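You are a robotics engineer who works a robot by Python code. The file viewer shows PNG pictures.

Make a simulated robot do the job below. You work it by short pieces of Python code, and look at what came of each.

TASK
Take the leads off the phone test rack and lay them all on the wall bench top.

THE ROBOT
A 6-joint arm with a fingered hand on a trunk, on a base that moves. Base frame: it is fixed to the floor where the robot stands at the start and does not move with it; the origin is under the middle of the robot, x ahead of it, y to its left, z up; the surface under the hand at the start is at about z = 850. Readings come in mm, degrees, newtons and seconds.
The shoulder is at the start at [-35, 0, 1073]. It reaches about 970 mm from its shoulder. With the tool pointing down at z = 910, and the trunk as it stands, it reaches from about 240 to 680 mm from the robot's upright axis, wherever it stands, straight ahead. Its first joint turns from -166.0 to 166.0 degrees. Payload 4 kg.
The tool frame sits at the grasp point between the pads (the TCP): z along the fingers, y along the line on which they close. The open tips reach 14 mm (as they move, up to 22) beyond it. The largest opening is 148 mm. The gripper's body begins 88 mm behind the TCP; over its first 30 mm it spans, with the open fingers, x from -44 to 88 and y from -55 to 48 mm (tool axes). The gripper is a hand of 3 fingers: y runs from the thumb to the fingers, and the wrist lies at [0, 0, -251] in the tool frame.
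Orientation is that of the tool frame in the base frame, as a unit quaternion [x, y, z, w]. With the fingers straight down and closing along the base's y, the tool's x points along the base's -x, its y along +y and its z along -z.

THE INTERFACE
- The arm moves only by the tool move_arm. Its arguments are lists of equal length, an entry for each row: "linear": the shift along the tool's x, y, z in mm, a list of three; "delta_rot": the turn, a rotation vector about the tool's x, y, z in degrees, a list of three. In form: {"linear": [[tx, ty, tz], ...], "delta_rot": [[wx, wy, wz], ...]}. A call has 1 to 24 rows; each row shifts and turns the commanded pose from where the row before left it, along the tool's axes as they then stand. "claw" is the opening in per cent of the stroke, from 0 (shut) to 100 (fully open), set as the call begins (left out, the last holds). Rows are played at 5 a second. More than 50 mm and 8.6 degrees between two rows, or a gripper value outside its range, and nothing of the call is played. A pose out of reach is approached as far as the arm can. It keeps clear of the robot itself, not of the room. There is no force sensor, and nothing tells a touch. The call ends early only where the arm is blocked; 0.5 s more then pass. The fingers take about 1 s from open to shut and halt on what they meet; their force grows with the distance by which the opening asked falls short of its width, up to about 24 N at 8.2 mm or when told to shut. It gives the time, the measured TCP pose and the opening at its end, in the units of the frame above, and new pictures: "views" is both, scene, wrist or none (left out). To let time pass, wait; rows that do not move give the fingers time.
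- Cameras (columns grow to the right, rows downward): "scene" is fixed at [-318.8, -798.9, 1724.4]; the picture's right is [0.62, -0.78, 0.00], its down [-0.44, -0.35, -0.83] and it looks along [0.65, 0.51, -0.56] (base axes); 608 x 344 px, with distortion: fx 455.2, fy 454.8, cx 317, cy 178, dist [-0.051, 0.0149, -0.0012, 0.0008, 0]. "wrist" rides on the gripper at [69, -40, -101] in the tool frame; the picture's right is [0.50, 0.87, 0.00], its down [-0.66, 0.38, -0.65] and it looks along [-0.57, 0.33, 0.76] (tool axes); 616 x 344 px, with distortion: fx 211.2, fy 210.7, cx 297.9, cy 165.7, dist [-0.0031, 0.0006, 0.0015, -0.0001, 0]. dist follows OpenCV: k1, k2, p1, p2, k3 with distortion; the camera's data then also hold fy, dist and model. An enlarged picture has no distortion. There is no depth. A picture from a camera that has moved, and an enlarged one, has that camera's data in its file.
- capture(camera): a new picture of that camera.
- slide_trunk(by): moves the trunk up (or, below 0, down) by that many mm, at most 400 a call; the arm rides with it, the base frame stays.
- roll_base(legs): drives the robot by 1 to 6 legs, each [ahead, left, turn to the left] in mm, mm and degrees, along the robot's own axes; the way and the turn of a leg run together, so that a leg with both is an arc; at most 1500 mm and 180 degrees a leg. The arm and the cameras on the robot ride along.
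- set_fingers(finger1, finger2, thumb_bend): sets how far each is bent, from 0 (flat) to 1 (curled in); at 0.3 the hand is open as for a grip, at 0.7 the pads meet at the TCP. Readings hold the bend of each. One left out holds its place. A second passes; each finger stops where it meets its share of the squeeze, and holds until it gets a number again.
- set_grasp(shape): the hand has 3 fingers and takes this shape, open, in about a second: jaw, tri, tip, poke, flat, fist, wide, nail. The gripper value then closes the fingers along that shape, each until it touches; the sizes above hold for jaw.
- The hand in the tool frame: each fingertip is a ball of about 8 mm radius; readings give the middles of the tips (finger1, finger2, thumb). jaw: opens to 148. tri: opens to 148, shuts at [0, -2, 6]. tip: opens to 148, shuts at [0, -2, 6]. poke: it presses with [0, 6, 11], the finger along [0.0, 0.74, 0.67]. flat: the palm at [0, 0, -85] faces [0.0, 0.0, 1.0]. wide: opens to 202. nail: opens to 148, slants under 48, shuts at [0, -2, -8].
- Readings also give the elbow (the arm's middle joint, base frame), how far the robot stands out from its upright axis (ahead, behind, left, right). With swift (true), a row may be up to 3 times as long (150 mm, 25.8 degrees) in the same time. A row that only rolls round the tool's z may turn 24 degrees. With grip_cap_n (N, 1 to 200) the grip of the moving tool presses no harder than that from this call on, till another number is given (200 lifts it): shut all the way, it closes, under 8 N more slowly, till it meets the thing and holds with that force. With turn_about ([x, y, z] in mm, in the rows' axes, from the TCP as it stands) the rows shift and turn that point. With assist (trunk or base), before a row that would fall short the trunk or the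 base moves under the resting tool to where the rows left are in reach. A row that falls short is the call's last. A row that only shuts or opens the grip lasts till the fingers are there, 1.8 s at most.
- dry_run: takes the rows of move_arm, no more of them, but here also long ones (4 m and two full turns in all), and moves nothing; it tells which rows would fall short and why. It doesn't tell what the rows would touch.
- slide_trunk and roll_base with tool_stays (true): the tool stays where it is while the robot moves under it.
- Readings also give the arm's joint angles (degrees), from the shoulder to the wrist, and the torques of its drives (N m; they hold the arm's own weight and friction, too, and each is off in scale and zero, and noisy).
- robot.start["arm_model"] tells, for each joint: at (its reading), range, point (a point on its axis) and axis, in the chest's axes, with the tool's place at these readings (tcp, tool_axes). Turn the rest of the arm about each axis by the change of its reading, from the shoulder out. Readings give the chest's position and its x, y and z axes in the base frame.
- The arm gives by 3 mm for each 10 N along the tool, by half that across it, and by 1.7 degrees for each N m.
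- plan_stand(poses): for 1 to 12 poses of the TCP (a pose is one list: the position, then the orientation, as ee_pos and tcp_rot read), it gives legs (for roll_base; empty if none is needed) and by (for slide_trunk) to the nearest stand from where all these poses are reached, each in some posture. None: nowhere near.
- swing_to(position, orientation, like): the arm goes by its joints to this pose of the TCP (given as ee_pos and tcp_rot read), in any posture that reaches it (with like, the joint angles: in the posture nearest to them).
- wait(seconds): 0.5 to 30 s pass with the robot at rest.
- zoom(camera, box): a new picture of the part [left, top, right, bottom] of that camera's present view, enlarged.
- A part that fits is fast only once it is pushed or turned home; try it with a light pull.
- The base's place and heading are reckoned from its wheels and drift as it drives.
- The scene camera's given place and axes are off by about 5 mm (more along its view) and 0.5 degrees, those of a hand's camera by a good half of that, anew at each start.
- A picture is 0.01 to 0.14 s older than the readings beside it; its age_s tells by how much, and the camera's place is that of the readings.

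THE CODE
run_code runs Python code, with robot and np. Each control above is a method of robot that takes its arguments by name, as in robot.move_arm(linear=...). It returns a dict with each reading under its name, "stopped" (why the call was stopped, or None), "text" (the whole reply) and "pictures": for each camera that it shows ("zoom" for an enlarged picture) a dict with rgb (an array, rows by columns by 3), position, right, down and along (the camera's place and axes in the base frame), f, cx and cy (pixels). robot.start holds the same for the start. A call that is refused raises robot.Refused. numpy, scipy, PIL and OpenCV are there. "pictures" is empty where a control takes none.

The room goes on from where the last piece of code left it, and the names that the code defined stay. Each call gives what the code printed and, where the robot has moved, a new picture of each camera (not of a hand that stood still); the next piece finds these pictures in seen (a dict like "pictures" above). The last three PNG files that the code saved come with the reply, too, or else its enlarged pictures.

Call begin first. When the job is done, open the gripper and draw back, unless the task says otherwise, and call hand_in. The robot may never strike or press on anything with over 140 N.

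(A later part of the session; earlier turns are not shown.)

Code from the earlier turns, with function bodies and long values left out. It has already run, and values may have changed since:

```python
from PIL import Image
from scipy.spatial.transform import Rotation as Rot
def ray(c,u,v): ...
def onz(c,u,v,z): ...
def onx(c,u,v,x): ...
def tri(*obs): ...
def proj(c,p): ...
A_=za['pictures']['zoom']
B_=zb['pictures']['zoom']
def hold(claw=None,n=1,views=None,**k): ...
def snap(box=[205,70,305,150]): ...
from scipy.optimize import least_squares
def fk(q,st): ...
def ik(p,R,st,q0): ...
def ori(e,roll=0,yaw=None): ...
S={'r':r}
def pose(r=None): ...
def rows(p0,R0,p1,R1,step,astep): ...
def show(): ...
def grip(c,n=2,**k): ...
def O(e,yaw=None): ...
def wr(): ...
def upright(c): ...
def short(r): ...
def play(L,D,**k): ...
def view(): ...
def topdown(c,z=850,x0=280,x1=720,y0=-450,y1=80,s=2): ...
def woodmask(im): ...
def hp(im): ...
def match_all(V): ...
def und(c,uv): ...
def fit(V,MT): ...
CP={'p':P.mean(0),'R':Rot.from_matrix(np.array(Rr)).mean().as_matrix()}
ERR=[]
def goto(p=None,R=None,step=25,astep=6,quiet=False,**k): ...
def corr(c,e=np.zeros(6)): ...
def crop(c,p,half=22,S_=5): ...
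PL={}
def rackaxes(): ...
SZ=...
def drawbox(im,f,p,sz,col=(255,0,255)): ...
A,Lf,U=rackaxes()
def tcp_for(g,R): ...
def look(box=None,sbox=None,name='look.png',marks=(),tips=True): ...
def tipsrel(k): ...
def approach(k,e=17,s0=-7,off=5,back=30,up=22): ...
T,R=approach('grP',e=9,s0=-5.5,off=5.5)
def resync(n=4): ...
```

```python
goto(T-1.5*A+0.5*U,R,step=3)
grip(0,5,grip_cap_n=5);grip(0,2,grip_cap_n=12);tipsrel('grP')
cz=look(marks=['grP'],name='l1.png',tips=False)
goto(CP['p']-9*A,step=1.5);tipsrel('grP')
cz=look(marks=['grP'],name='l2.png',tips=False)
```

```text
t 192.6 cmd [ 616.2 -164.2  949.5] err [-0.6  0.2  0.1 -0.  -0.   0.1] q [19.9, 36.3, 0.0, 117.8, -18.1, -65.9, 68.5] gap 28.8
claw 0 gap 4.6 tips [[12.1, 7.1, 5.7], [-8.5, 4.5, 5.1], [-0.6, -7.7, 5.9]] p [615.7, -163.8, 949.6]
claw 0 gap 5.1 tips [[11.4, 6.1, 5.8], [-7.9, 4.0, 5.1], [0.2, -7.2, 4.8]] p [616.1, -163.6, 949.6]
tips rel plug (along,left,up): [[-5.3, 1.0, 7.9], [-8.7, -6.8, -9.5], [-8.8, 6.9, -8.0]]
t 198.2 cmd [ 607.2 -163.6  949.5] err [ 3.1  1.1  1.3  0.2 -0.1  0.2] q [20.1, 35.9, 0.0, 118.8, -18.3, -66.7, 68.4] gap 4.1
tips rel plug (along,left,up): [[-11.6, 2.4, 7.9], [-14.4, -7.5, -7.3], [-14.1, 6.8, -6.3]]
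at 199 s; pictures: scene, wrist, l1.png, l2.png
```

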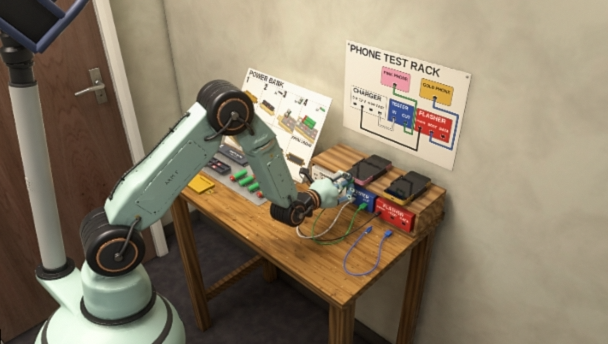

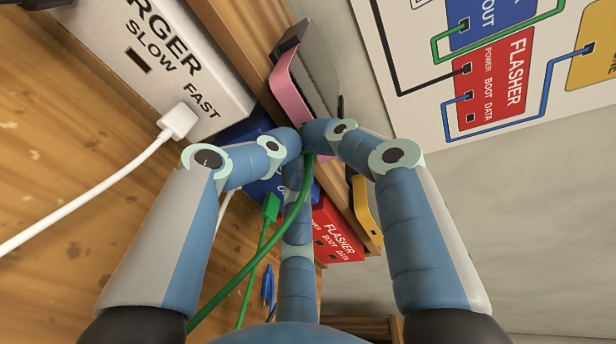

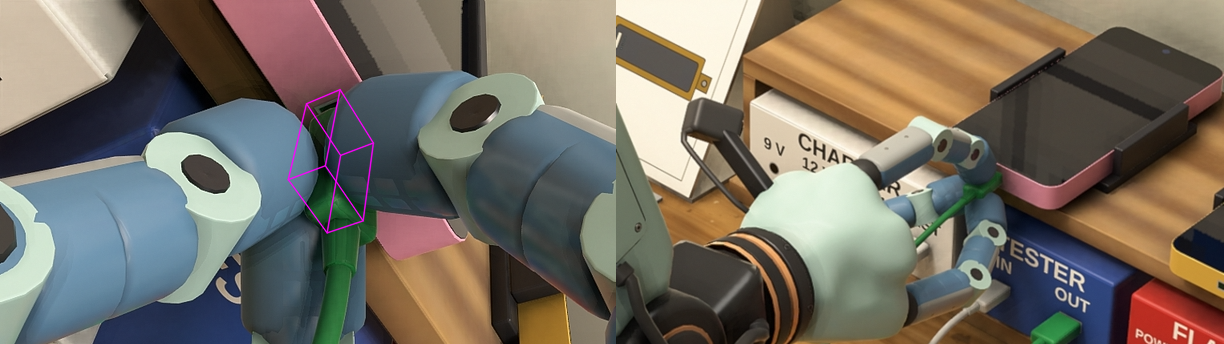

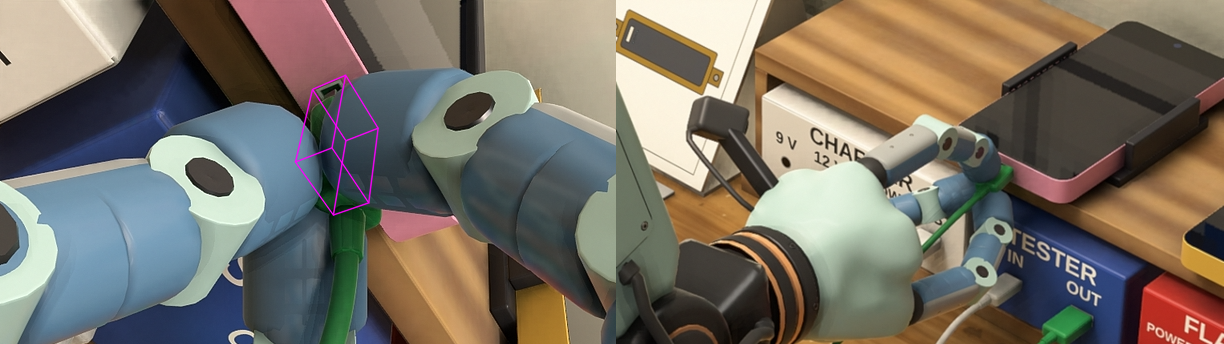

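```python
goto(CP['p']-5*A,step=1.0);tipsrel('grP')
cz=look(marks=['grP'],name='l1.png',tips=False);print(S['r']['ee_pos'],S['r']['fingertips'])
```

```text
t 200.2 cmd [ 602.2 -163.3  949.5] err [ 0.3  1.5  0.2  0.2 -0.1  0.2] q [20.3, 35.5, 0.0, 120.2, -18.5, -67.6, 68.1] gap 4.2
tips rel plug (along,left,up): [[-20.1, 1.7, 5.3], [-23.3, -6.1, -10.0], [-23.2, 5.7, -6.2]]
[601.3, -162.5, 950.9] [[8.8, 4.9, 5.1], [-7.7, 4.9, 6.3], [0.7, -5.4, 4.3]]
at 202 s; pictures: scene, wrist, l1.png
```

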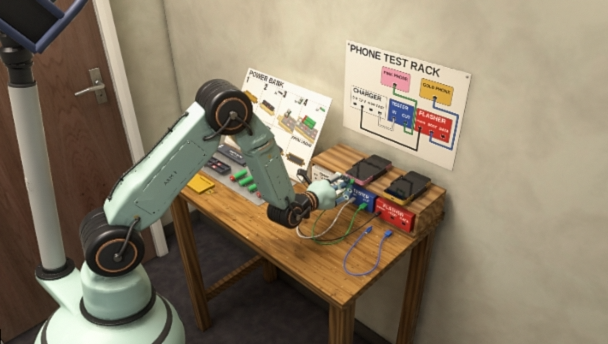

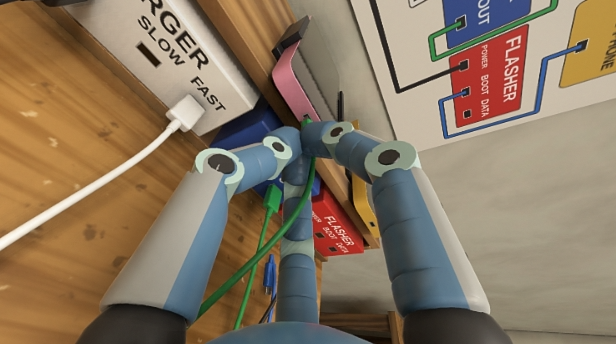

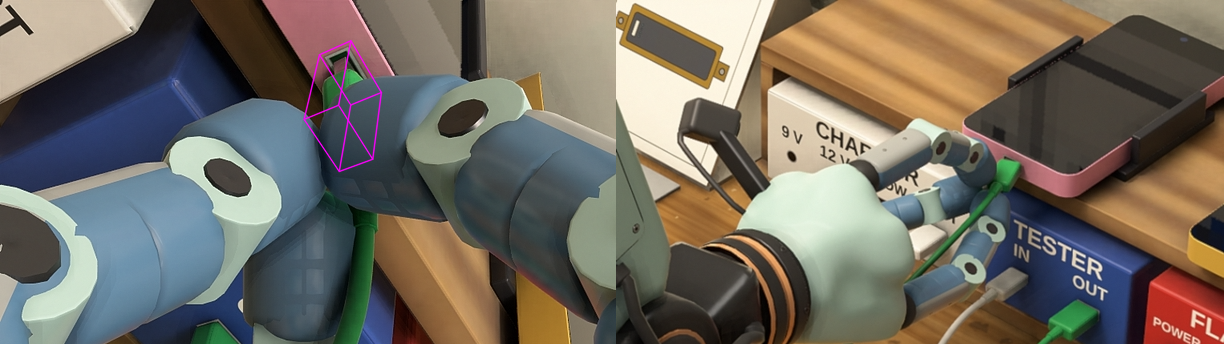

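```python
goto(CP['p']-7*A,step=1.5,grip_cap_n=6);tipsrel('grP')
cz=look(marks=['grP'],name='l1.png',tips=False);print(S['r']['ee_pos'],S['r']['fingertips'])
```

```text
t 205.0 cmd [ 595.2 -162.9  949.5] err [-1.3  0.3  0.2  0.   0.   0.1] q [20.6, 35.0, 0.0, 121.8, -18.5, -68.6, 67.8] gap 0.0
tips rel plug (along,left,up): [[-28.8, -0.8, 5.2], [-28.1, -8.2, -7.7], [-29.4, 2.6, -6.3]]
[594.1, -162.6, 949.7] [[8.1, 5.9, 5.0], [-6.6, 6.0, 7.7], [-0.1, -2.8, 6.2]]
at 207 s; pictures: scene, wrist, l1.png
```

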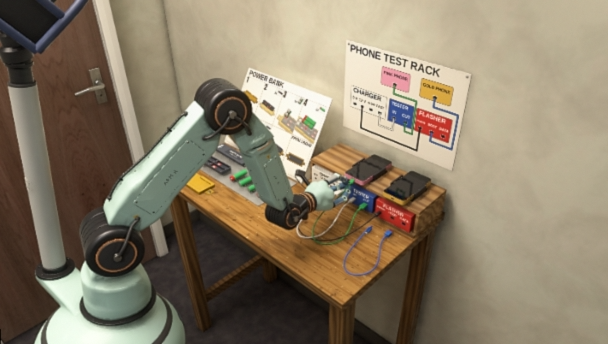

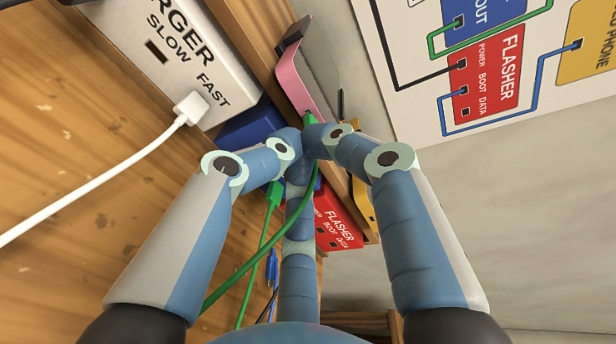

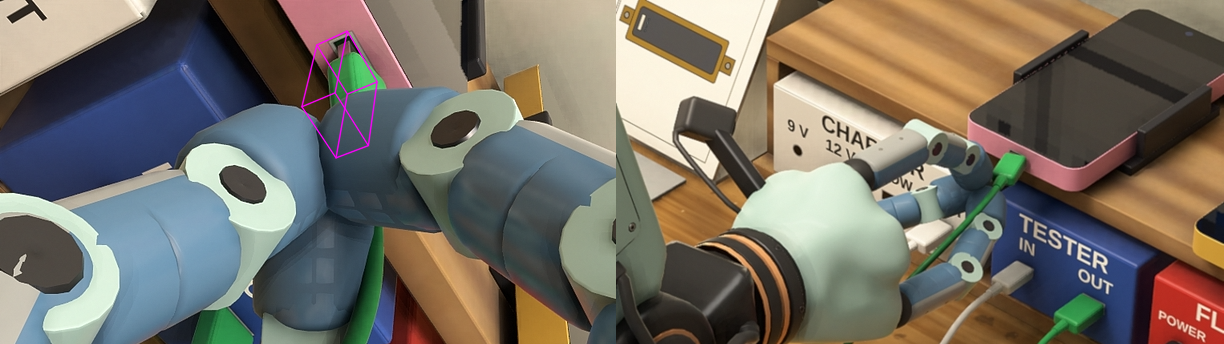

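```python
r=robot.set_fingers(finger1=0.6,finger2=0.69,thumb_bend=0.69);S['r']=r;print(r['fingertips'],r['bend'])
cz=look(marks=['grP'],name='l1.png',tips=False);tipsrel('grP')
goto(CP['p']-4*Lf-2*U,step=1.5)
cz=look(marks=['grP'],name='l2.png',tips=False);tipsrel('grP')
```

```text
[[13.3, 9.0, 4.5], [-8.3, 4.6, 6.4], [0.7, -9.1, 7.0]] [0.66, 0.68, 0.7]
tips rel plug (along,left,up): [[-27.0, 1.2, 15.3], [-29.6, -8.0, -10.4], [-29.4, 7.9, -9.4]]
t 211.3 cmd [ 595.  -166.9  947.5] err [-2.1  1.5 -0.5  0.   0.   0.1] q [21.2, 35.6, 0.0, 121.3, -19.1, -68.7, 68.0] gap 17.3
tips rel plug (along,left,up): [[-26.0, -2.2, 19.1], [-30.6, -10.9, -13.1], [-30.4, 5.0, -12.1]]
at 212 s; pictures: scene, wrist, l1.png, l2.png
```

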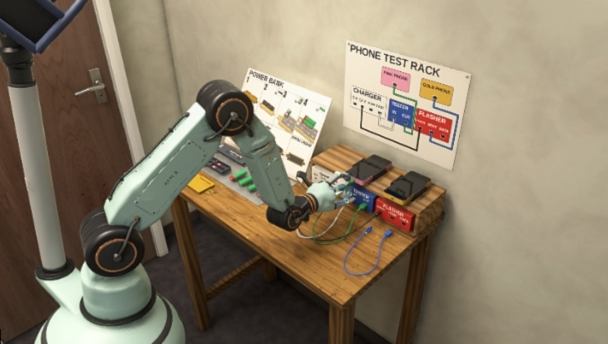

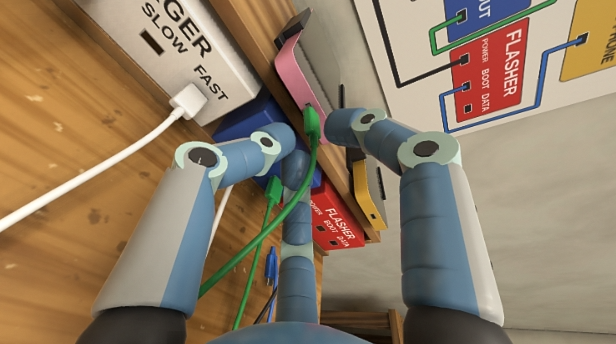

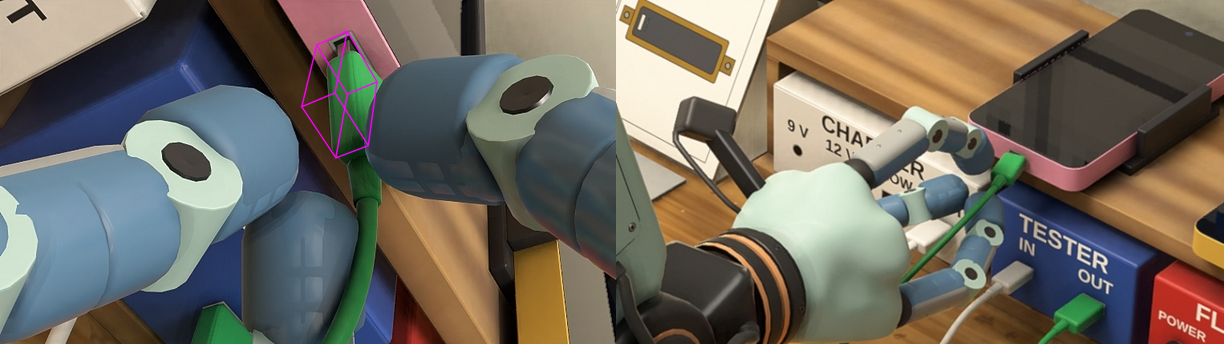

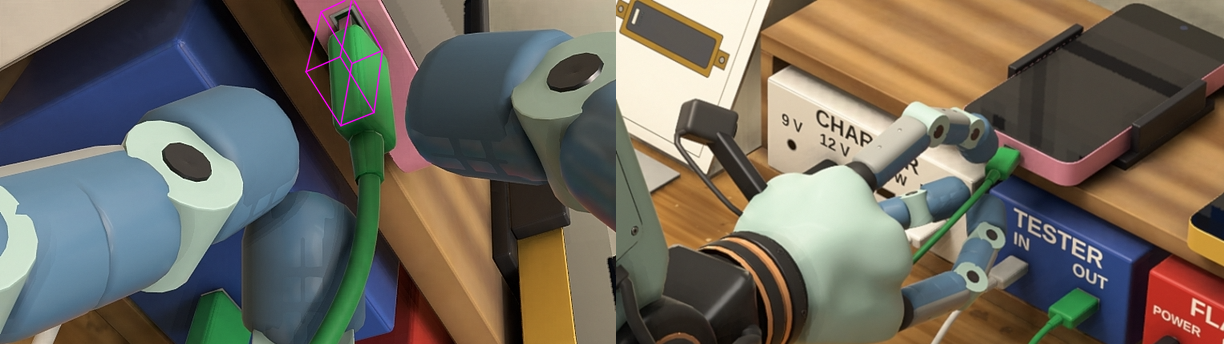

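```python
obs=[(A_,157,141,'bk12'),(A_,264,197,'whF'),(A_,349,241,'whI'),(A_,417,277,'grO'),(A_,339,124,'grP'),(A_,578,243,'blP'),(B_,262,232,'bkP'),(B_,335,266,'blB'),(B_,334,151,'blP')]
def scorr(c,x=None):
    x=SC if x is None else x
    c=dict(c);R0=np.c_[c['right'],c['down'],c['along']];c['position']=c['position']+R0@x[:3]
    c['right'],c['down'],c['along']=(R0@Rot.from_rotvec(np.radians(x[3:])).as_matrix()).T;return c
f=lambda x:np.r_[np.concatenate([(proj(scorr(c,x),PL[k])-[u,v])/2 for c,u,v,k in obs]),x[:3]/[5,5,10],x[3:]/.5]
s2=least_squares(f,np.zeros(6));SC=s2.x;print(np.round(SC,2).tolist(),s2.fun[:18]*2)
def look(box=None,sbox=None,name='look.png',marks=(),tips=False):
    global cs
    r=robot.wait(seconds=0.5);S['r']=r
    box=box or [218,100,378,190]
    z=robot.zoom(camera='wrist',box=box)['pictures']['zoom'];im=z['rgb'].copy();cz=corr(z)
    for k in marks: drawbox(im,lambda q:proj(cz,q),PL[k],SZ[k])
    u,v=proj(scorr(robot.start['pictures']['scene']),CP['p'])
    sb=sbox or [int(u-55),int(v-31),int(u+48),int(v+27)]
    cs=scorr(robot.zoom(camera='scene',box=sb)['pictures']['zoom'])
    Image.fromarray(np.hstack([im[:344],cs['rgb'][:344]])).save(name);return cz
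cz=look(name='l1.png')
```

```text
[1.52, -1.9, -11.47, 0.21, -0.55, -0.18] [ 0.8  2.  -3.4 -1.8 -1.6 -1.5 -0.5 -0.   1.1  1.9  2.1 -0.9  0.6  0.3 -1.9  0.1  2.7 -0.2]
at 212 s; pictures: scene, wrist, l1.png
```

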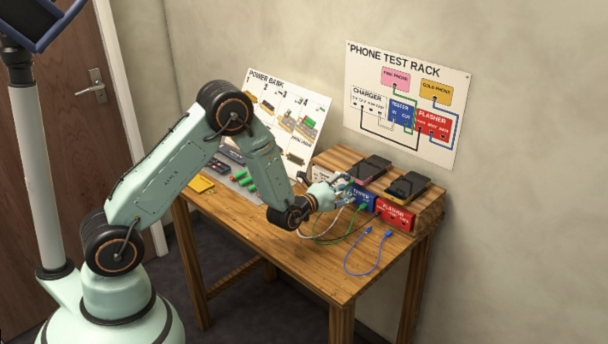

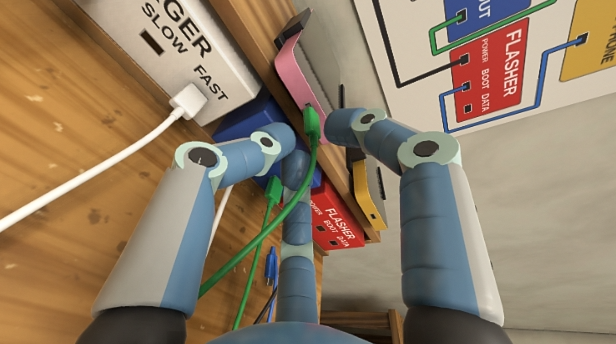

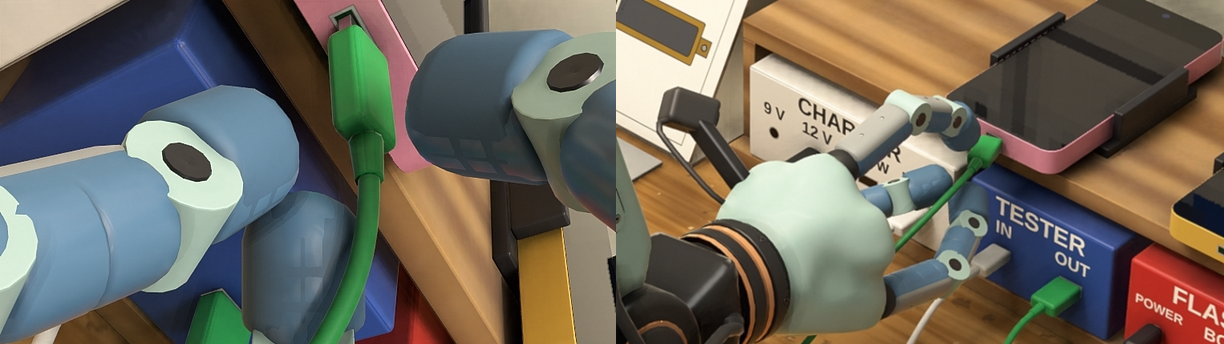

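```python
B3=np.c_[A,Lf,U]
for nm,a,b in [('mid',(360,88),(984-616,152)),('relief end',(370,177),(967-616,176))]:
    p,e=tri((cz,*a),(cs,*b));print(nm,p,e,B3.T@(p-PL['grP']))
```

```text
mid [ 625.5 -169.   954.4] [0.1 0.1] [-3.3 -4.2  0.9]
relief end [ 605.  -173.3  954.2] [1.5 1.5] [-23.5  -9.8   0.7]
at 212 s; pictures: none, as the robot has not moved
```

```python
goto(CP['p']+21*A-1*Lf,step=3);tipsrel('grP')
goto(CP['p']+2.5*U,step=1.5);tipsrel('grP')
cz=look(name='l1.png')
hold(None,1,grip_cap_n=200)
r=robot.set_fingers(finger1=0.72);robot.wait(seconds=1)
cz=look(name='l2.png');tipsrel('grP');print(S['r']['fingertips'],S['r']['bend'],S['r']['ee_pos'],CP['p'])
```

```text
t 214.3 cmd [ 615.9 -169.2  947.5] err [-0.8  0.1  0.4  0.   0.   0.1] q [20.5, 36.7, 0.0, 117.4, -18.8, -66.0, 68.7] gap 17.6
tips rel plug (along,left,up): [[-3.6, -4.5, 19.9], [-8.3, -13.2, -12.3], [-8.0, 2.7, -11.3]]
t 215.2 cmd [ 615.9 -169.2  950. ] err [ 0.1  1.  -0.2  0.1 -0.   0.1] q [20.5, 36.4, 0.0, 117.4, -18.8, -65.8, 68.8] gap 17.5
tips rel plug (along,left,up): [[-2.7, -3.6, 21.8], [-7.8, -12.6, -9.9], [-7.2, 3.7, -9.4]]
tips rel plug (along,left,up): [[-3.8, -3.9, 7.9], [-8.4, -13.2, -10.1], [-7.5, 4.8, -9.4]]
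[[10.8, 6.9, 7.2], [-9.9, 5.7, 5.4], [-0.2, -9.4, 6.2]] [0.67, 0.68, 0.69] [616.0, -167.5, 949.9] [ 615.9 -169.2  950. ]
at 219 s; pictures: scene, wrist, l1.png, l2.png
```

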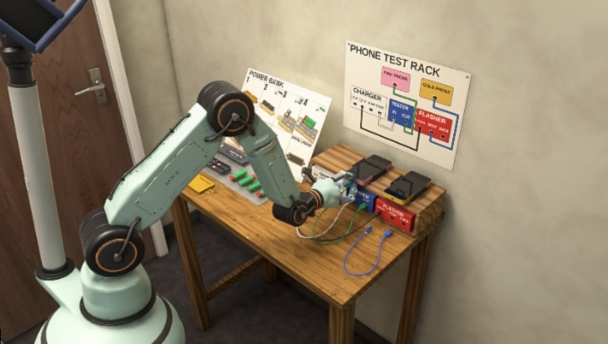

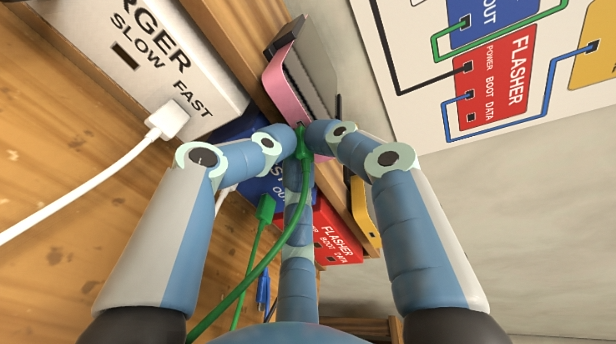

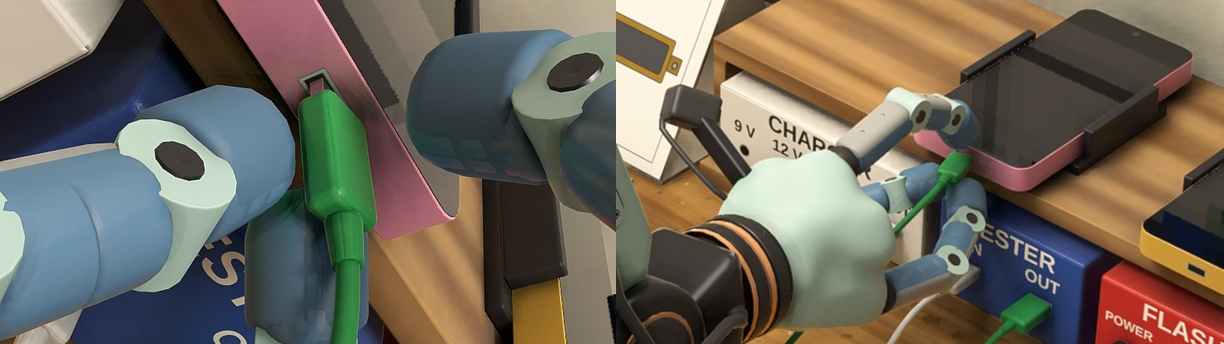

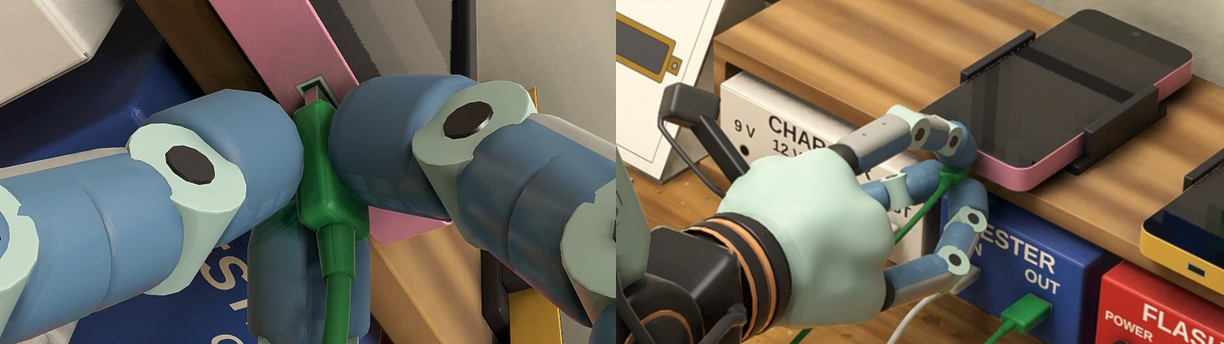

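```python
goto(CP['p']+2.5*Lf-1*A,step=1)
goto(CP['p']-9*A,step=1.5);tipsrel('grP')
cz=look(name='l1.png');print(S['r']['fingertips'],S['r']['bend'],S['r']['ee_pos'],CP['p'])
```

```text
t 220.2 cmd [ 615.  -166.6  950. ] err [ 0.2  0.6 -0.7  0.1 -0.1  0.1] q [20.2, 36.2, 0.0, 117.8, -18.5, -65.9, 68.7] gap 4.6
t 221.7 cmd [ 606.  -166.1  950. ] err [ 1.3  2.1 -0.2  0.1 -0.1  0.1] q [20.4, 35.9, 0.0, 119.1, -18.6, -66.9, 68.4] gap 4.2
tips rel plug (along,left,up): [[-11.1, -0.8, 8.8], [-16.2, -11.0, -8.6], [-17.3, 6.3, -9.1]]
[[11.9, 7.4, 8.6], [-8.7, 7.3, 6.3], [-0.7, -8.1, 5.3]] [0.66, 0.68, 0.69] [607.1, -164.1, 949.8] [ 606.  -166.1  950. ]
at 222 s; pictures: scene, wrist, l1.png
```

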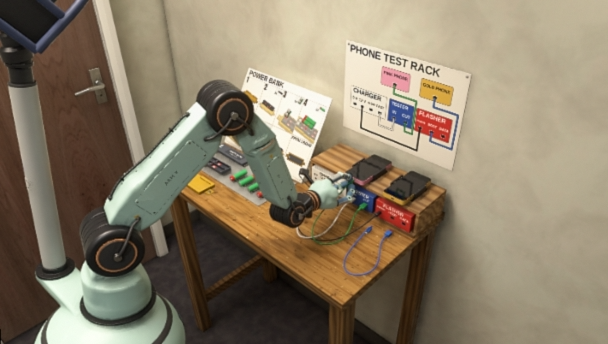

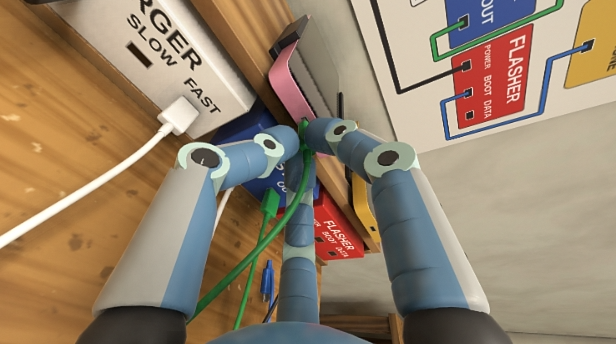

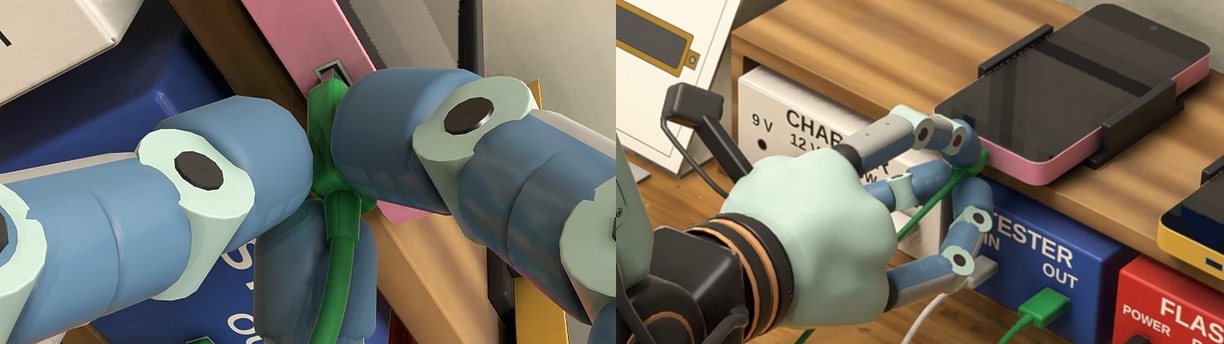

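```python
r=robot.set_fingers(finger1=0.6);robot.wait(seconds=1)
goto(CP['p']-2*U,step=1.5)
cz=look(box=[262,100,352,151],name='l1.png')
goto(CP['p']-25*A-6*U,step=3)
cz=look(box=[258,70,358,126],name='l2.png')
```

```text
t 225.3 cmd [ 606.  -166.1  948. ] err [ 1.4  1.1 -0.2 -0.  -0.   0.1] q [20.5, 36.1, 0.0, 119.3, -18.6, -67.2, 68.2] gap 17.0
t 227.8 cmd [ 581.1 -164.6  942. ] err [ 0.8  0.6 -0.2 -0.  -0.   0.1] q [21.5, 35.7, 0.0, 123.6, -19.1, -71.0, 67.3] gap 17.9
at 228 s; pictures: scene, wrist, l1.png, l2.png
```

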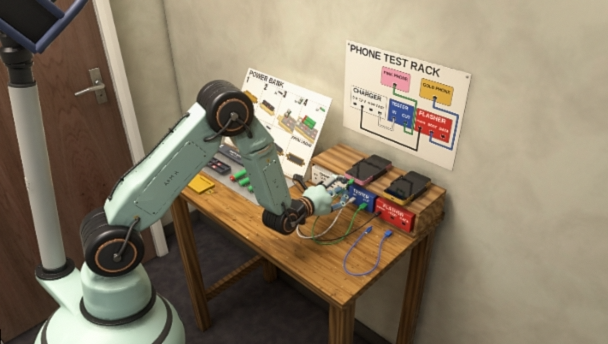

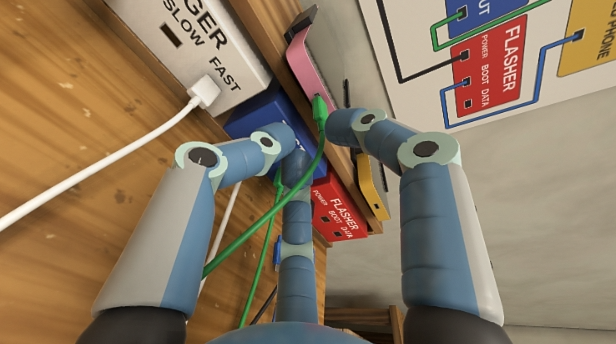

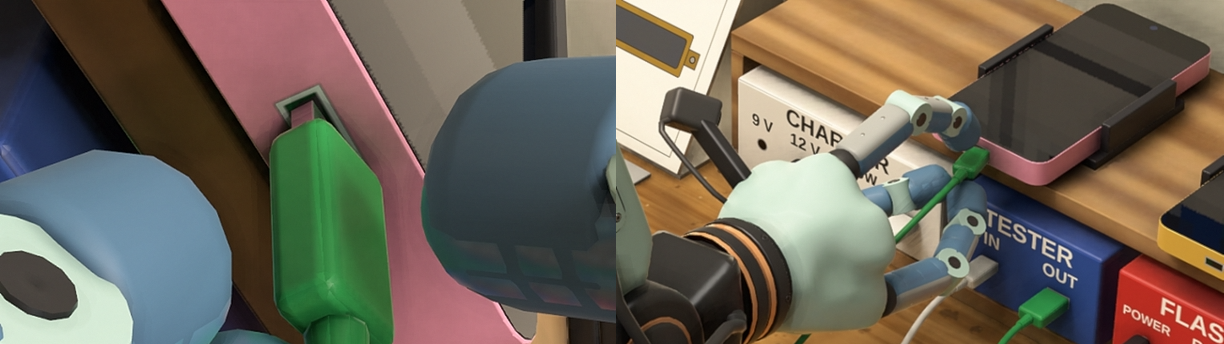

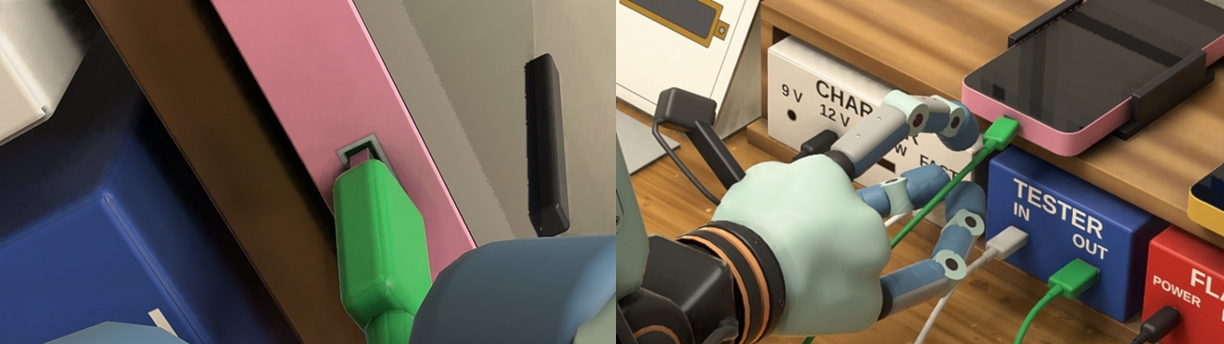

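```python
st=S['r']
for k,e in [('grP',9),('grO',17),('whI',17),('whF',17),('bkP',20),('bk12',20)]:
    for yaw in (-3.5,4):
        R_=ori(e,0,yaw);q,c=ik(tcp_for(PL[k]-6*A-5*U,R_),R_,st,[20,35,0,118,-18,-60,-170]);print(k,yaw,q)
for p,e in [([540,-190,877],40),([540,-120,877],40),([540,-50,877],40)]:
    R_=ori(e,0);q,c=ik(np.array(p),R_,st,[20,35,0,118,-18,-60,-170]);print(p,q)
print(S['r']['text'])
```

```text
grP -3.5 [  19.9   36.5    0.   117.3  -18.1  -65.6 -171.5]
grP 4 [  23.9   37.6    0.   114.8  -30.6  -66.4 -167. ]
grO -3.5 [  25.8   42.9    0.   111.   -26.3  -58.9 -168.1]
grO 4 [  29.3   44.2    0.   107.9  -38.8  -59.9 -163.5]
whI -3.5 [  20.5   41.6    0.   114.1  -19.8  -59.6 -171.3]
whI 4 [  24.2   42.6    0.   111.6  -32.5  -60.2 -167. ]
whF -3.5 [  13.4   40.2    0.   117.1  -11.5  -60.4 -175. ]
whF 4 [  17.4   40.9    0.   115.4  -24.4  -60.8 -171.1]
bkP -3.5 [  31.7   43.6    0.   105.8  -35.6  -53.5 -161.9]
bkP 4 [  34.7   45.2    0.   102.   -48.1  -55.4 -156.5]
bk12 -3.5 [   3.7   38.4    0.   117.7   -0.4  -55.8 -179.2]
bk12 4 [   7.8   38.7    0.   117.1  -13.8  -56.  -175. ]
[540, -190, 877] [  25.    29.1    0.   120.4  -36.6  -32.7 -158.8]
[540, -120, 877] [  15.8   26.8    0.   125.1  -20.7  -32.7 -168.2]
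[540, -50, 877] [   5.8   25.6    0.   127.6   -4.3  -32.9 -177.1]
time: 228.3
ee_pos: [582.1, -164.0, 942.0]
tcp_rot: [0.74, 0.175, 0.622, 0.187]
finger_gap: 17.9
shape: fingers
bend: [0.6, 0.69, 0.69]
fingertips: [[23.4, 13.7, 6.3], [-8.2, 5.0, 6.3], [0.1, -10.4, 5.9]]
joint angles: [21.4, 35.7, 0.0, 123.6, -19.1, -71.0, 67.3]
joint torques: [1.09, -19.59, -0.15, -3.6, 0.15, -0.99, -0.02]
elbow: [240.4, -91.2, 1313.4]
trunk travel left (down, up): [-225.0, 92.0]
robot x, y, heading: [-2.2, 0.5, -0.4]
stands out: [603.0, 302.0, 351.0, 260.0]
chest position: [-64.5, 0.6, 1078.2]
chest axes: [[0.9857, 0.0, -0.1686], [0.0, 1.0, 0.0], [0.1686, 0.0, 0.9857]]
at 228 s; pictures: none, as the robot has not moved
```

```python
S['r']=robot.set_grasp(shape='jaw') if False else S['r']
grip(24,3)
print(S['r']['shape'],S['r']['bend'])
goto(CP['p']+45*U-10*A,step=8)
goto([520,-170,1030],O(25),step=15,astep=4)
# roll the long way round
R0=CP['R'].copy()
play([[0,0,0]]*12,[[0,0,-228/12]]*12);CP['R']=R0@Rot.from_euler('z',-228,degrees=True).as_matrix();show()
def O(e,yaw=None,roll=0): return ori(e,roll,yaw)
goto(None,O(25,4))
```

```text
claw 24 gap 34.2 tips [[21.2, 12.6, 5.5], [-22.1, 13.4, 5.7], [-0.1, -26.1, 6.0]] p [582.2, -164.0, 942.0]
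jaw [0.61, 0.6, 0.61]
t 231.1 cmd [ 571.1 -163.9  987. ] err [-0.  -0.5  0.4 -0.  -0.   0.1] q [22.3, 28.0, 0.0, 126.9, -20.5, -67.0, 69.2] gap 34.2
t 232.5 cmd [ 520. -170. 1030.] err [-0.1  1.2  2.  -0.  -0.2  0.1] q [26.4, 9.8, 0.0, 131.1, -35.8, -40.3, 82.9] gap 34.2
t 235.4 p [518.7, -169.7, 1030.1] q [26.4, 9.8, 0.0, 131.2, -35.7, -40.4, -145.2] gap 34.2 stop None
t 236.5 cmd [ 520. -170. 1030.] err [-1.4  0.8  0.  -0.2 -0.2 -0.1] q [30.5, 11.5, 0.0, 128.9, -50.2, -44.8, -150.5] gap 34.2
at 236 s; pictures: scene, wrist
```

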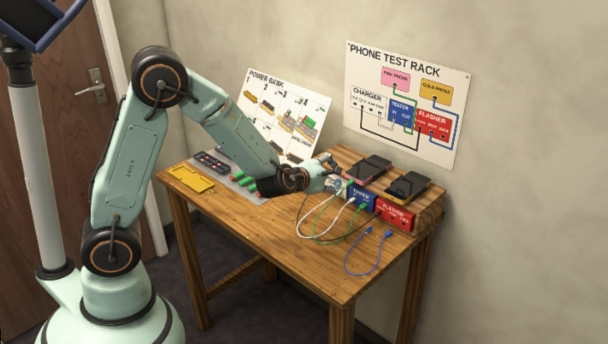

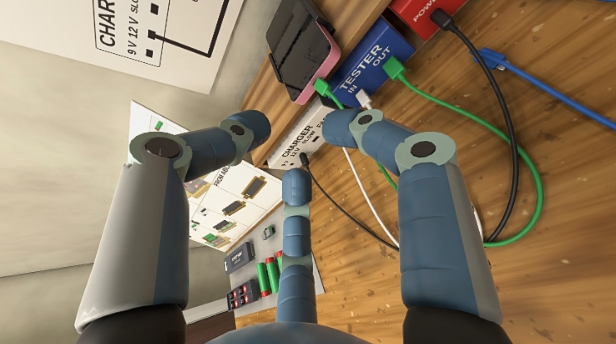

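```python
czL=cz;csL=cs
grip(20)
R=O(10,2);g=PL['grP']-9*A-3.5*Lf-4*U;T=tcp_for(g,R)
goto(T-35*A+40*U,R,step=12,astep=4)
goto(T-30*A+18*U,R,step=8)
goto(T-16*A+4*U,R,step=5)
cz=look(name='l1.png',marks=['grP']);tipsrel('grP')
```

```text
claw 20 gap 28.4 tips [[19.7, 10.8, 6.0], [-18.9, 10.0, 6.0], [0.1, -23.5, 5.8]] p [518.6, -169.2, 1030.1]
t 238.9 cmd [ 579.  -166.   990.6] err [-0.1  1.2  3.3 -0.1 -0.1 -0.2] q [25.3, 28.0, 0.0, 123.9, -30.2, -65.1, -166.6] gap 29.2
t 239.9 cmd [ 584.  -166.3  968.6] err [-1.   0.7  1.7 -0.1 -0.1 -0.2] q [24.8, 31.8, 0.0, 122.4, -29.2, -67.0, -168.0] gap 29.2
t 241.2 cmd [ 598.  -167.2  954.6] err [-1.9  0.9  0.7 -0.  -0.2 -0.1] q [24.1, 34.7, 0.0, 119.5, -28.4, -66.9, -168.3] gap 29.2
tips rel plug (along,left,up): [[-26.7, -22.6, -10.0], [-30.5, 16.3, -10.1], [-22.9, -2.6, 23.8]]
at 242 s; pictures: scene, wrist, l1.png
```

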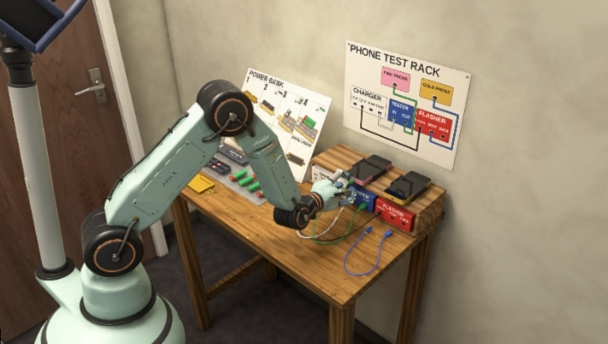

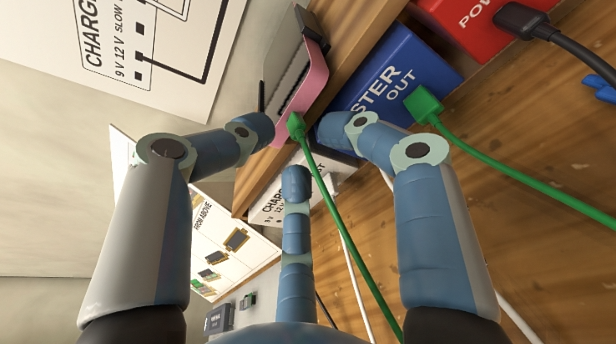

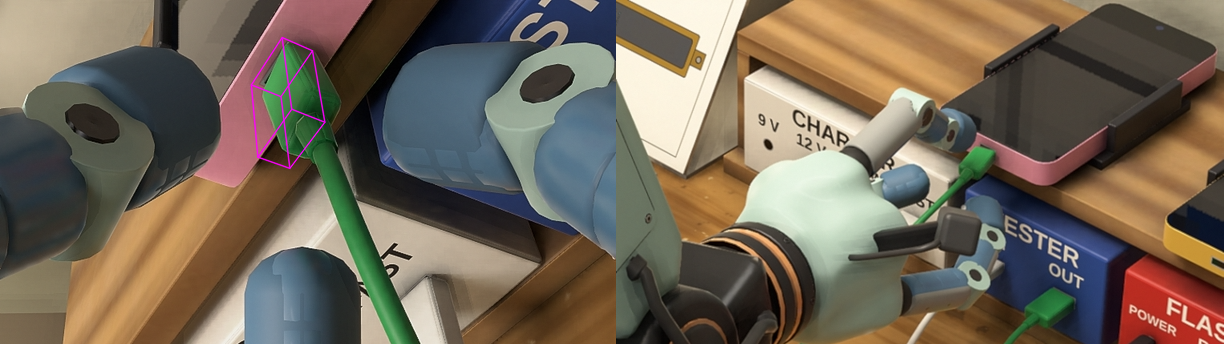

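```python
pm,e=tri((cz,301,100),(czL,381,232),(cs,977-616,163));print(pm,e,B3.T@(pm-PL['grP']))
pr,e=tri((cz,325,152),(cs,960-616,185));print(pr,e,B3.T@(pr-PL['grP']))
PL['grP2']=pm;SZ['grP2']=SZ['grP']
resync(3)
g=pm-4.5*A-0.5*Lf-4.5*U;T=tcp_for(g,R)
goto(T-7*A,R,step=3);goto(T,R,step=2);tipsrel('grP2')
cz=look(name='l1.png',marks=['grP2'])
```

```text
[ 628.1 -166.9  953. ] [1.3 1.5 0.3] [-0.9 -2.  -0.5]
[ 603.5 -174.   955.3] [0.5 0.5] [-25.  -10.6   1.8]
resync [-1.   0.9  1.9 -0.  -0.2 -0.1]
t 243.1 cmd [ 610.6 -166.9  949.5] err [ 2.1 -0.6 -1.2 -0.  -0.2 -0.1] q [23.3, 36.5, 0.0, 116.5, -27.9, -65.7, -168.0] gap 29.2
t 244.2 cmd [ 617.6 -167.4  949.5] err [ 0.1  0.3 -1.4 -0.  -0.2 -0.1] q [23.1, 36.9, 0.0, 115.3, -27.8, -64.9, -167.7] gap 29.2
tips rel plug (along,left,up): [[-4.4, -20.0, -16.6], [-8.2, 18.9, -16.7], [-0.6, 0.0, 17.3]]
at 245 s; pictures: scene, wrist, l1.png
```

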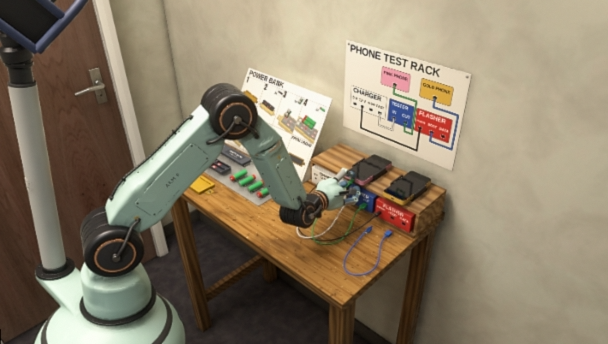

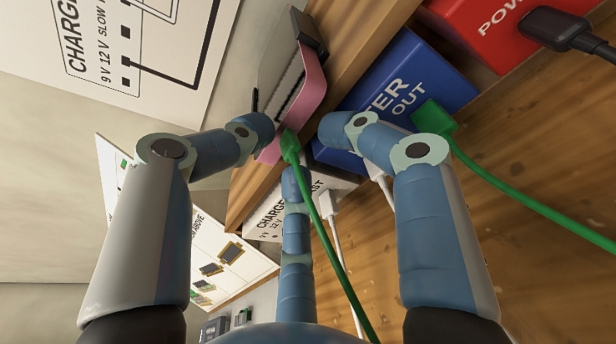

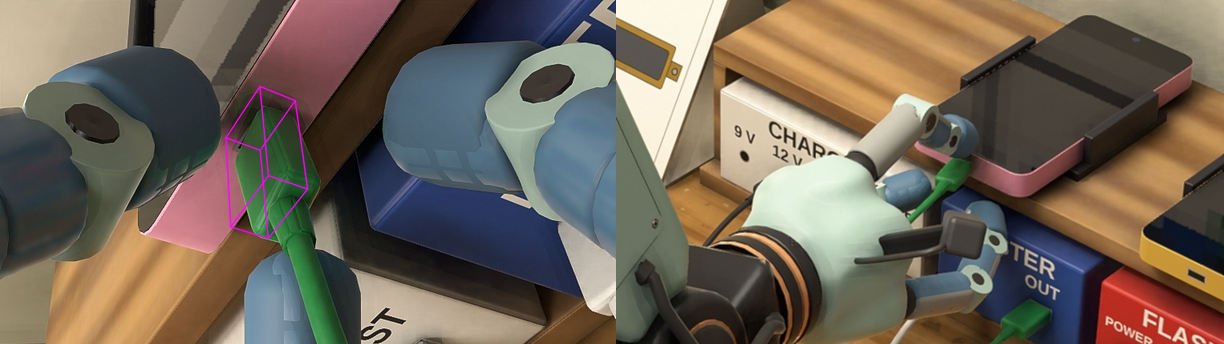

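```python
goto(CP['p']-1*A+0.5*U-0.5*Lf,step=2)
grip(0,5,grip_cap_n=5);tipsrel('grP2')
grip(0,2,grip_cap_n=20);tipsrel('grP2')
cz=look(name='l1.png')
for i in range(3):
    goto(CP['p']-3*A+0.3*Lf,step=1);tipsrel('grP2')
cz=look(name='l2.png')
```

```text
t 245.2 cmd [ 616.6 -167.8  950. ] err [ 1.4 -0.7 -1.3 -0.  -0.2 -0.1] q [23.2, 36.9, 0.0, 115.4, -27.9, -65.0, -167.7] gap 29.2
claw 0 gap 8.1 tips [[6.2, 4.2, 5.1], [-5.8, 4.2, 5.7], [0.7, -15.6, 5.4]] p [618.2, -168.0, 949.1]
tips rel plug (along,left,up): [[-4.9, -7.4, -8.9], [-5.4, 4.6, -9.0], [-1.8, -1.6, 10.5]]
claw 0 gap 8.0 tips [[5.5, 3.0, 3.6], [-5.5, 3.7, 4.1], [0.3, -13.8, 4.4]] p [618.5, -169.3, 950.1]
tips rel plug (along,left,up): [[-5.9, -8.1, -6.5], [-6.5, 2.8, -7.3], [-2.7, -2.6, 9.9]]
t 249.8 cmd [ 613.6 -167.3  950. ] err [-0.2 -1.7 -1.1 -0.  -0.2 -0.1] q [23.3, 36.6, 0.0, 116.1, -27.9, -65.4, -167.8] gap 8.0
tips rel plug (along,left,up): [[-10.2, -7.9, -7.8], [-11.6, 2.8, -8.5], [-7.8, -2.6, 8.7]]
t 250.8 cmd [ 610.6 -166.8  950. ] err [ 0.2 -0.7 -0.7 -0.  -0.2 -0.1] q [23.3, 36.4, 0.0, 116.6, -27.9, -65.6, -168.0] gap 8.1
tips rel plug (along,left,up): [[-12.9, -6.5, -7.4], [-14.3, 4.2, -8.1], [-10.5, -1.3, 9.1]]
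t 251.9 cmd [ 607.7 -166.4  950. ] err [ 2.  -1.1 -0.1 -0.1 -0.1 -0.2] q [23.5, 36.2, 0.0, 117.0, -28.0, -65.9, -168.1] gap 8.1
tips rel plug (along,left,up): [[-14.0, -6.6, -6.8], [-15.4, 4.1, -7.5], [-11.6, -1.3, 9.7]]
at 252 s; pictures: scene, wrist, l1.png, l2.png
```

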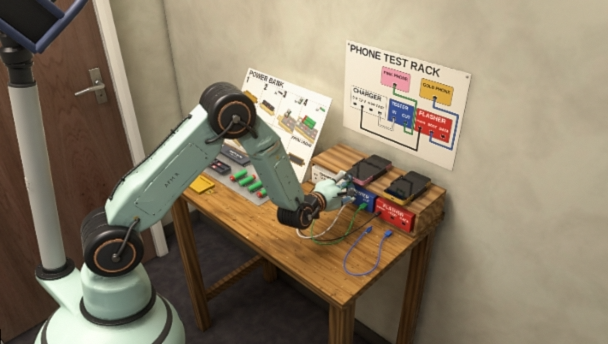

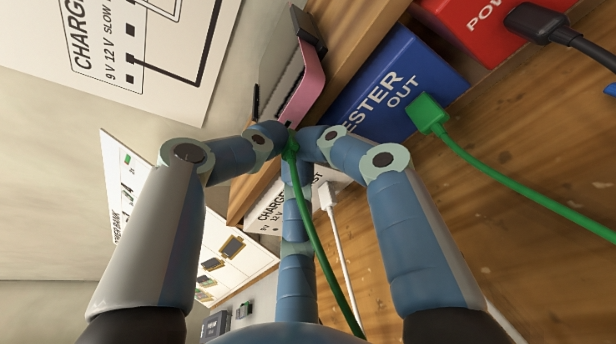

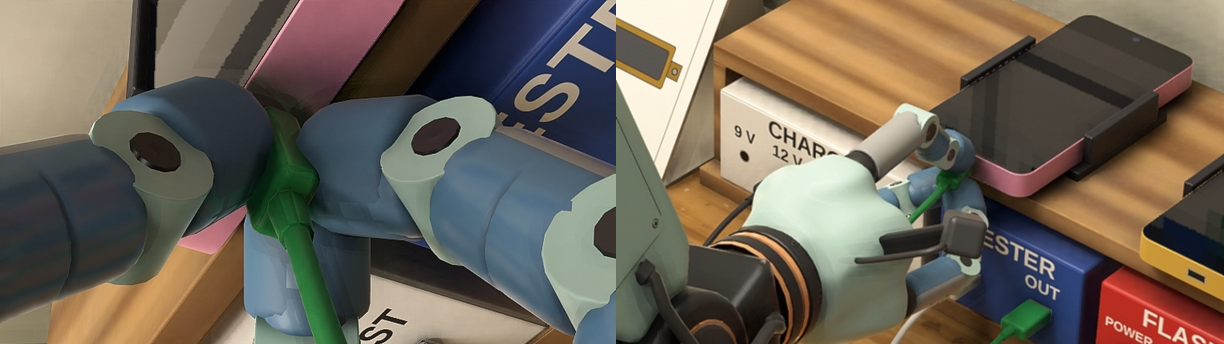

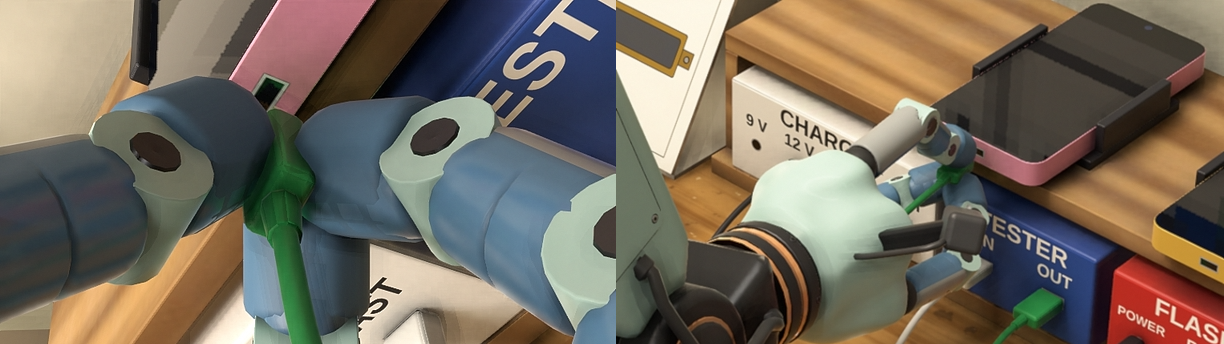

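```python
goto(CP['p']-15*A,step=4,grip_cap_n=14)
path=[([580,-110,945],O(18,20)),([540,-55,935],O(25,45)),([470,-15,920],O(32,70)),([385,-10,900],O(38,90)),([378,-5,878],O(40,92))]
q=S['r']['joint angles']
for p,R_ in path:
    q,c=ik(np.array(p),R_,S['r'],q);print(p,q,round(c,2))
def dry(path):
    p0,R0=CP['p'],CP['R'];LL=[];DD=[]
    for p,R_ in path:
        L,D=rows(p0,R0,np.array(p,float),R_,60,15);LL+=L;DD+=D;p0,R0=np.array(p,float),R_
    print(len(LL),robot.dry_run(linear=LL,delta_rot=DD)['text'])
dry(path)
```

```text
t 253.5 cmd [ 592.7 -165.4  950. ] err [-0.3 -1.2  0.6 -0.  -0.2 -0.1] q [24.2, 35.3, 0.0, 120.0, -28.3, -67.8, -168.8] gap 7.5
[580, -110, 945] [  26.    32.3    0.   117.6  -53.2  -61.2 -159.4] 0.0
[540, -55, 935] [  27.6   32.5    0.   111.5  -84.7  -63.8 -149.2] 0.0
[470, -15, 920] [  26.6   32.3    0.   108.4 -109.8  -69.3 -147.7] 0.0
[385, -10, 900] [  26.5   30.8    0.   111.4 -127.5  -71.3 -154.5] 0.0
[378, -5, 878] [  25.2   32.2    0.   112.2 -128.4  -68.1 -156.3] 0.0
9 every row is in reach
fingertips at the last pose, as now bent (base frame): [[385.0, -5.0, 872.0], [374.0, -4.0, 872.0], [378.0, 7.0, 884.0]]
at 254 s; pictures: scene, wrist
```

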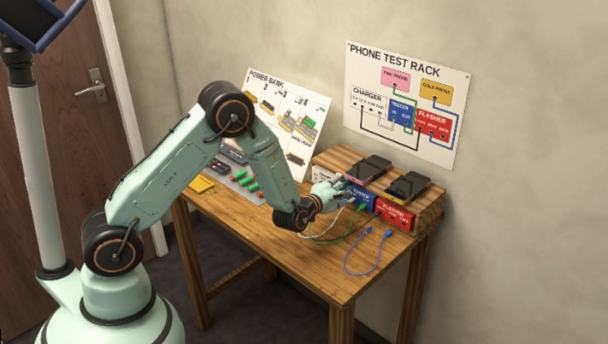

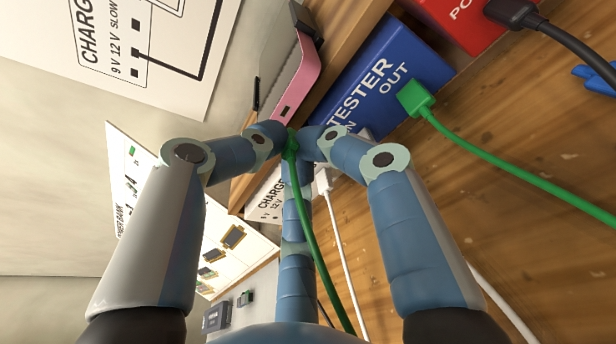

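```python
for p,R_ in path[:3]: goto(p,R_,step=10,astep=3.5)
z=robot.zoom(camera='scene',box=[230,140,440,290])
goto(*path[3],step=8,astep=3)
z=robot.zoom(camera='scene',box=[230,140,440,290])
```

```text
t 255.1 cmd [ 580. -110.  945.] err [-0.2 -1.2  1.7 -0.1 -0.3 -0.1] q [25.9, 32.3, 0.0, 117.7, -52.8, -61.5, -159.7] gap 7.6
t 257.1 cmd [540. -55. 935.] err [ 0.2 -0.7 -0.5  0.2 -0.2 -0.1] q [27.6, 32.6, 0.0, 111.5, -84.5, -63.9, -149.4] gap 7.6
t 259.4 cmd [470. -15. 920.] err [ 0.2  0.1 -1.3 -0.1 -0.3  0.2] q [26.6, 32.3, 0.0, 108.4, -109.7, -69.2, -148.1] gap 7.6
t 262.1 cmd [385. -10. 900.] err [ 2.1 -0.1  0.7  0.1 -0.1  0.1] q [26.4, 30.9, 0.0, 111.2, -127.5, -71.3, -154.5] gap 7.6
at 262 s; pictures: scene, wrist, 391_zoom.png, 393_zoom.png
```

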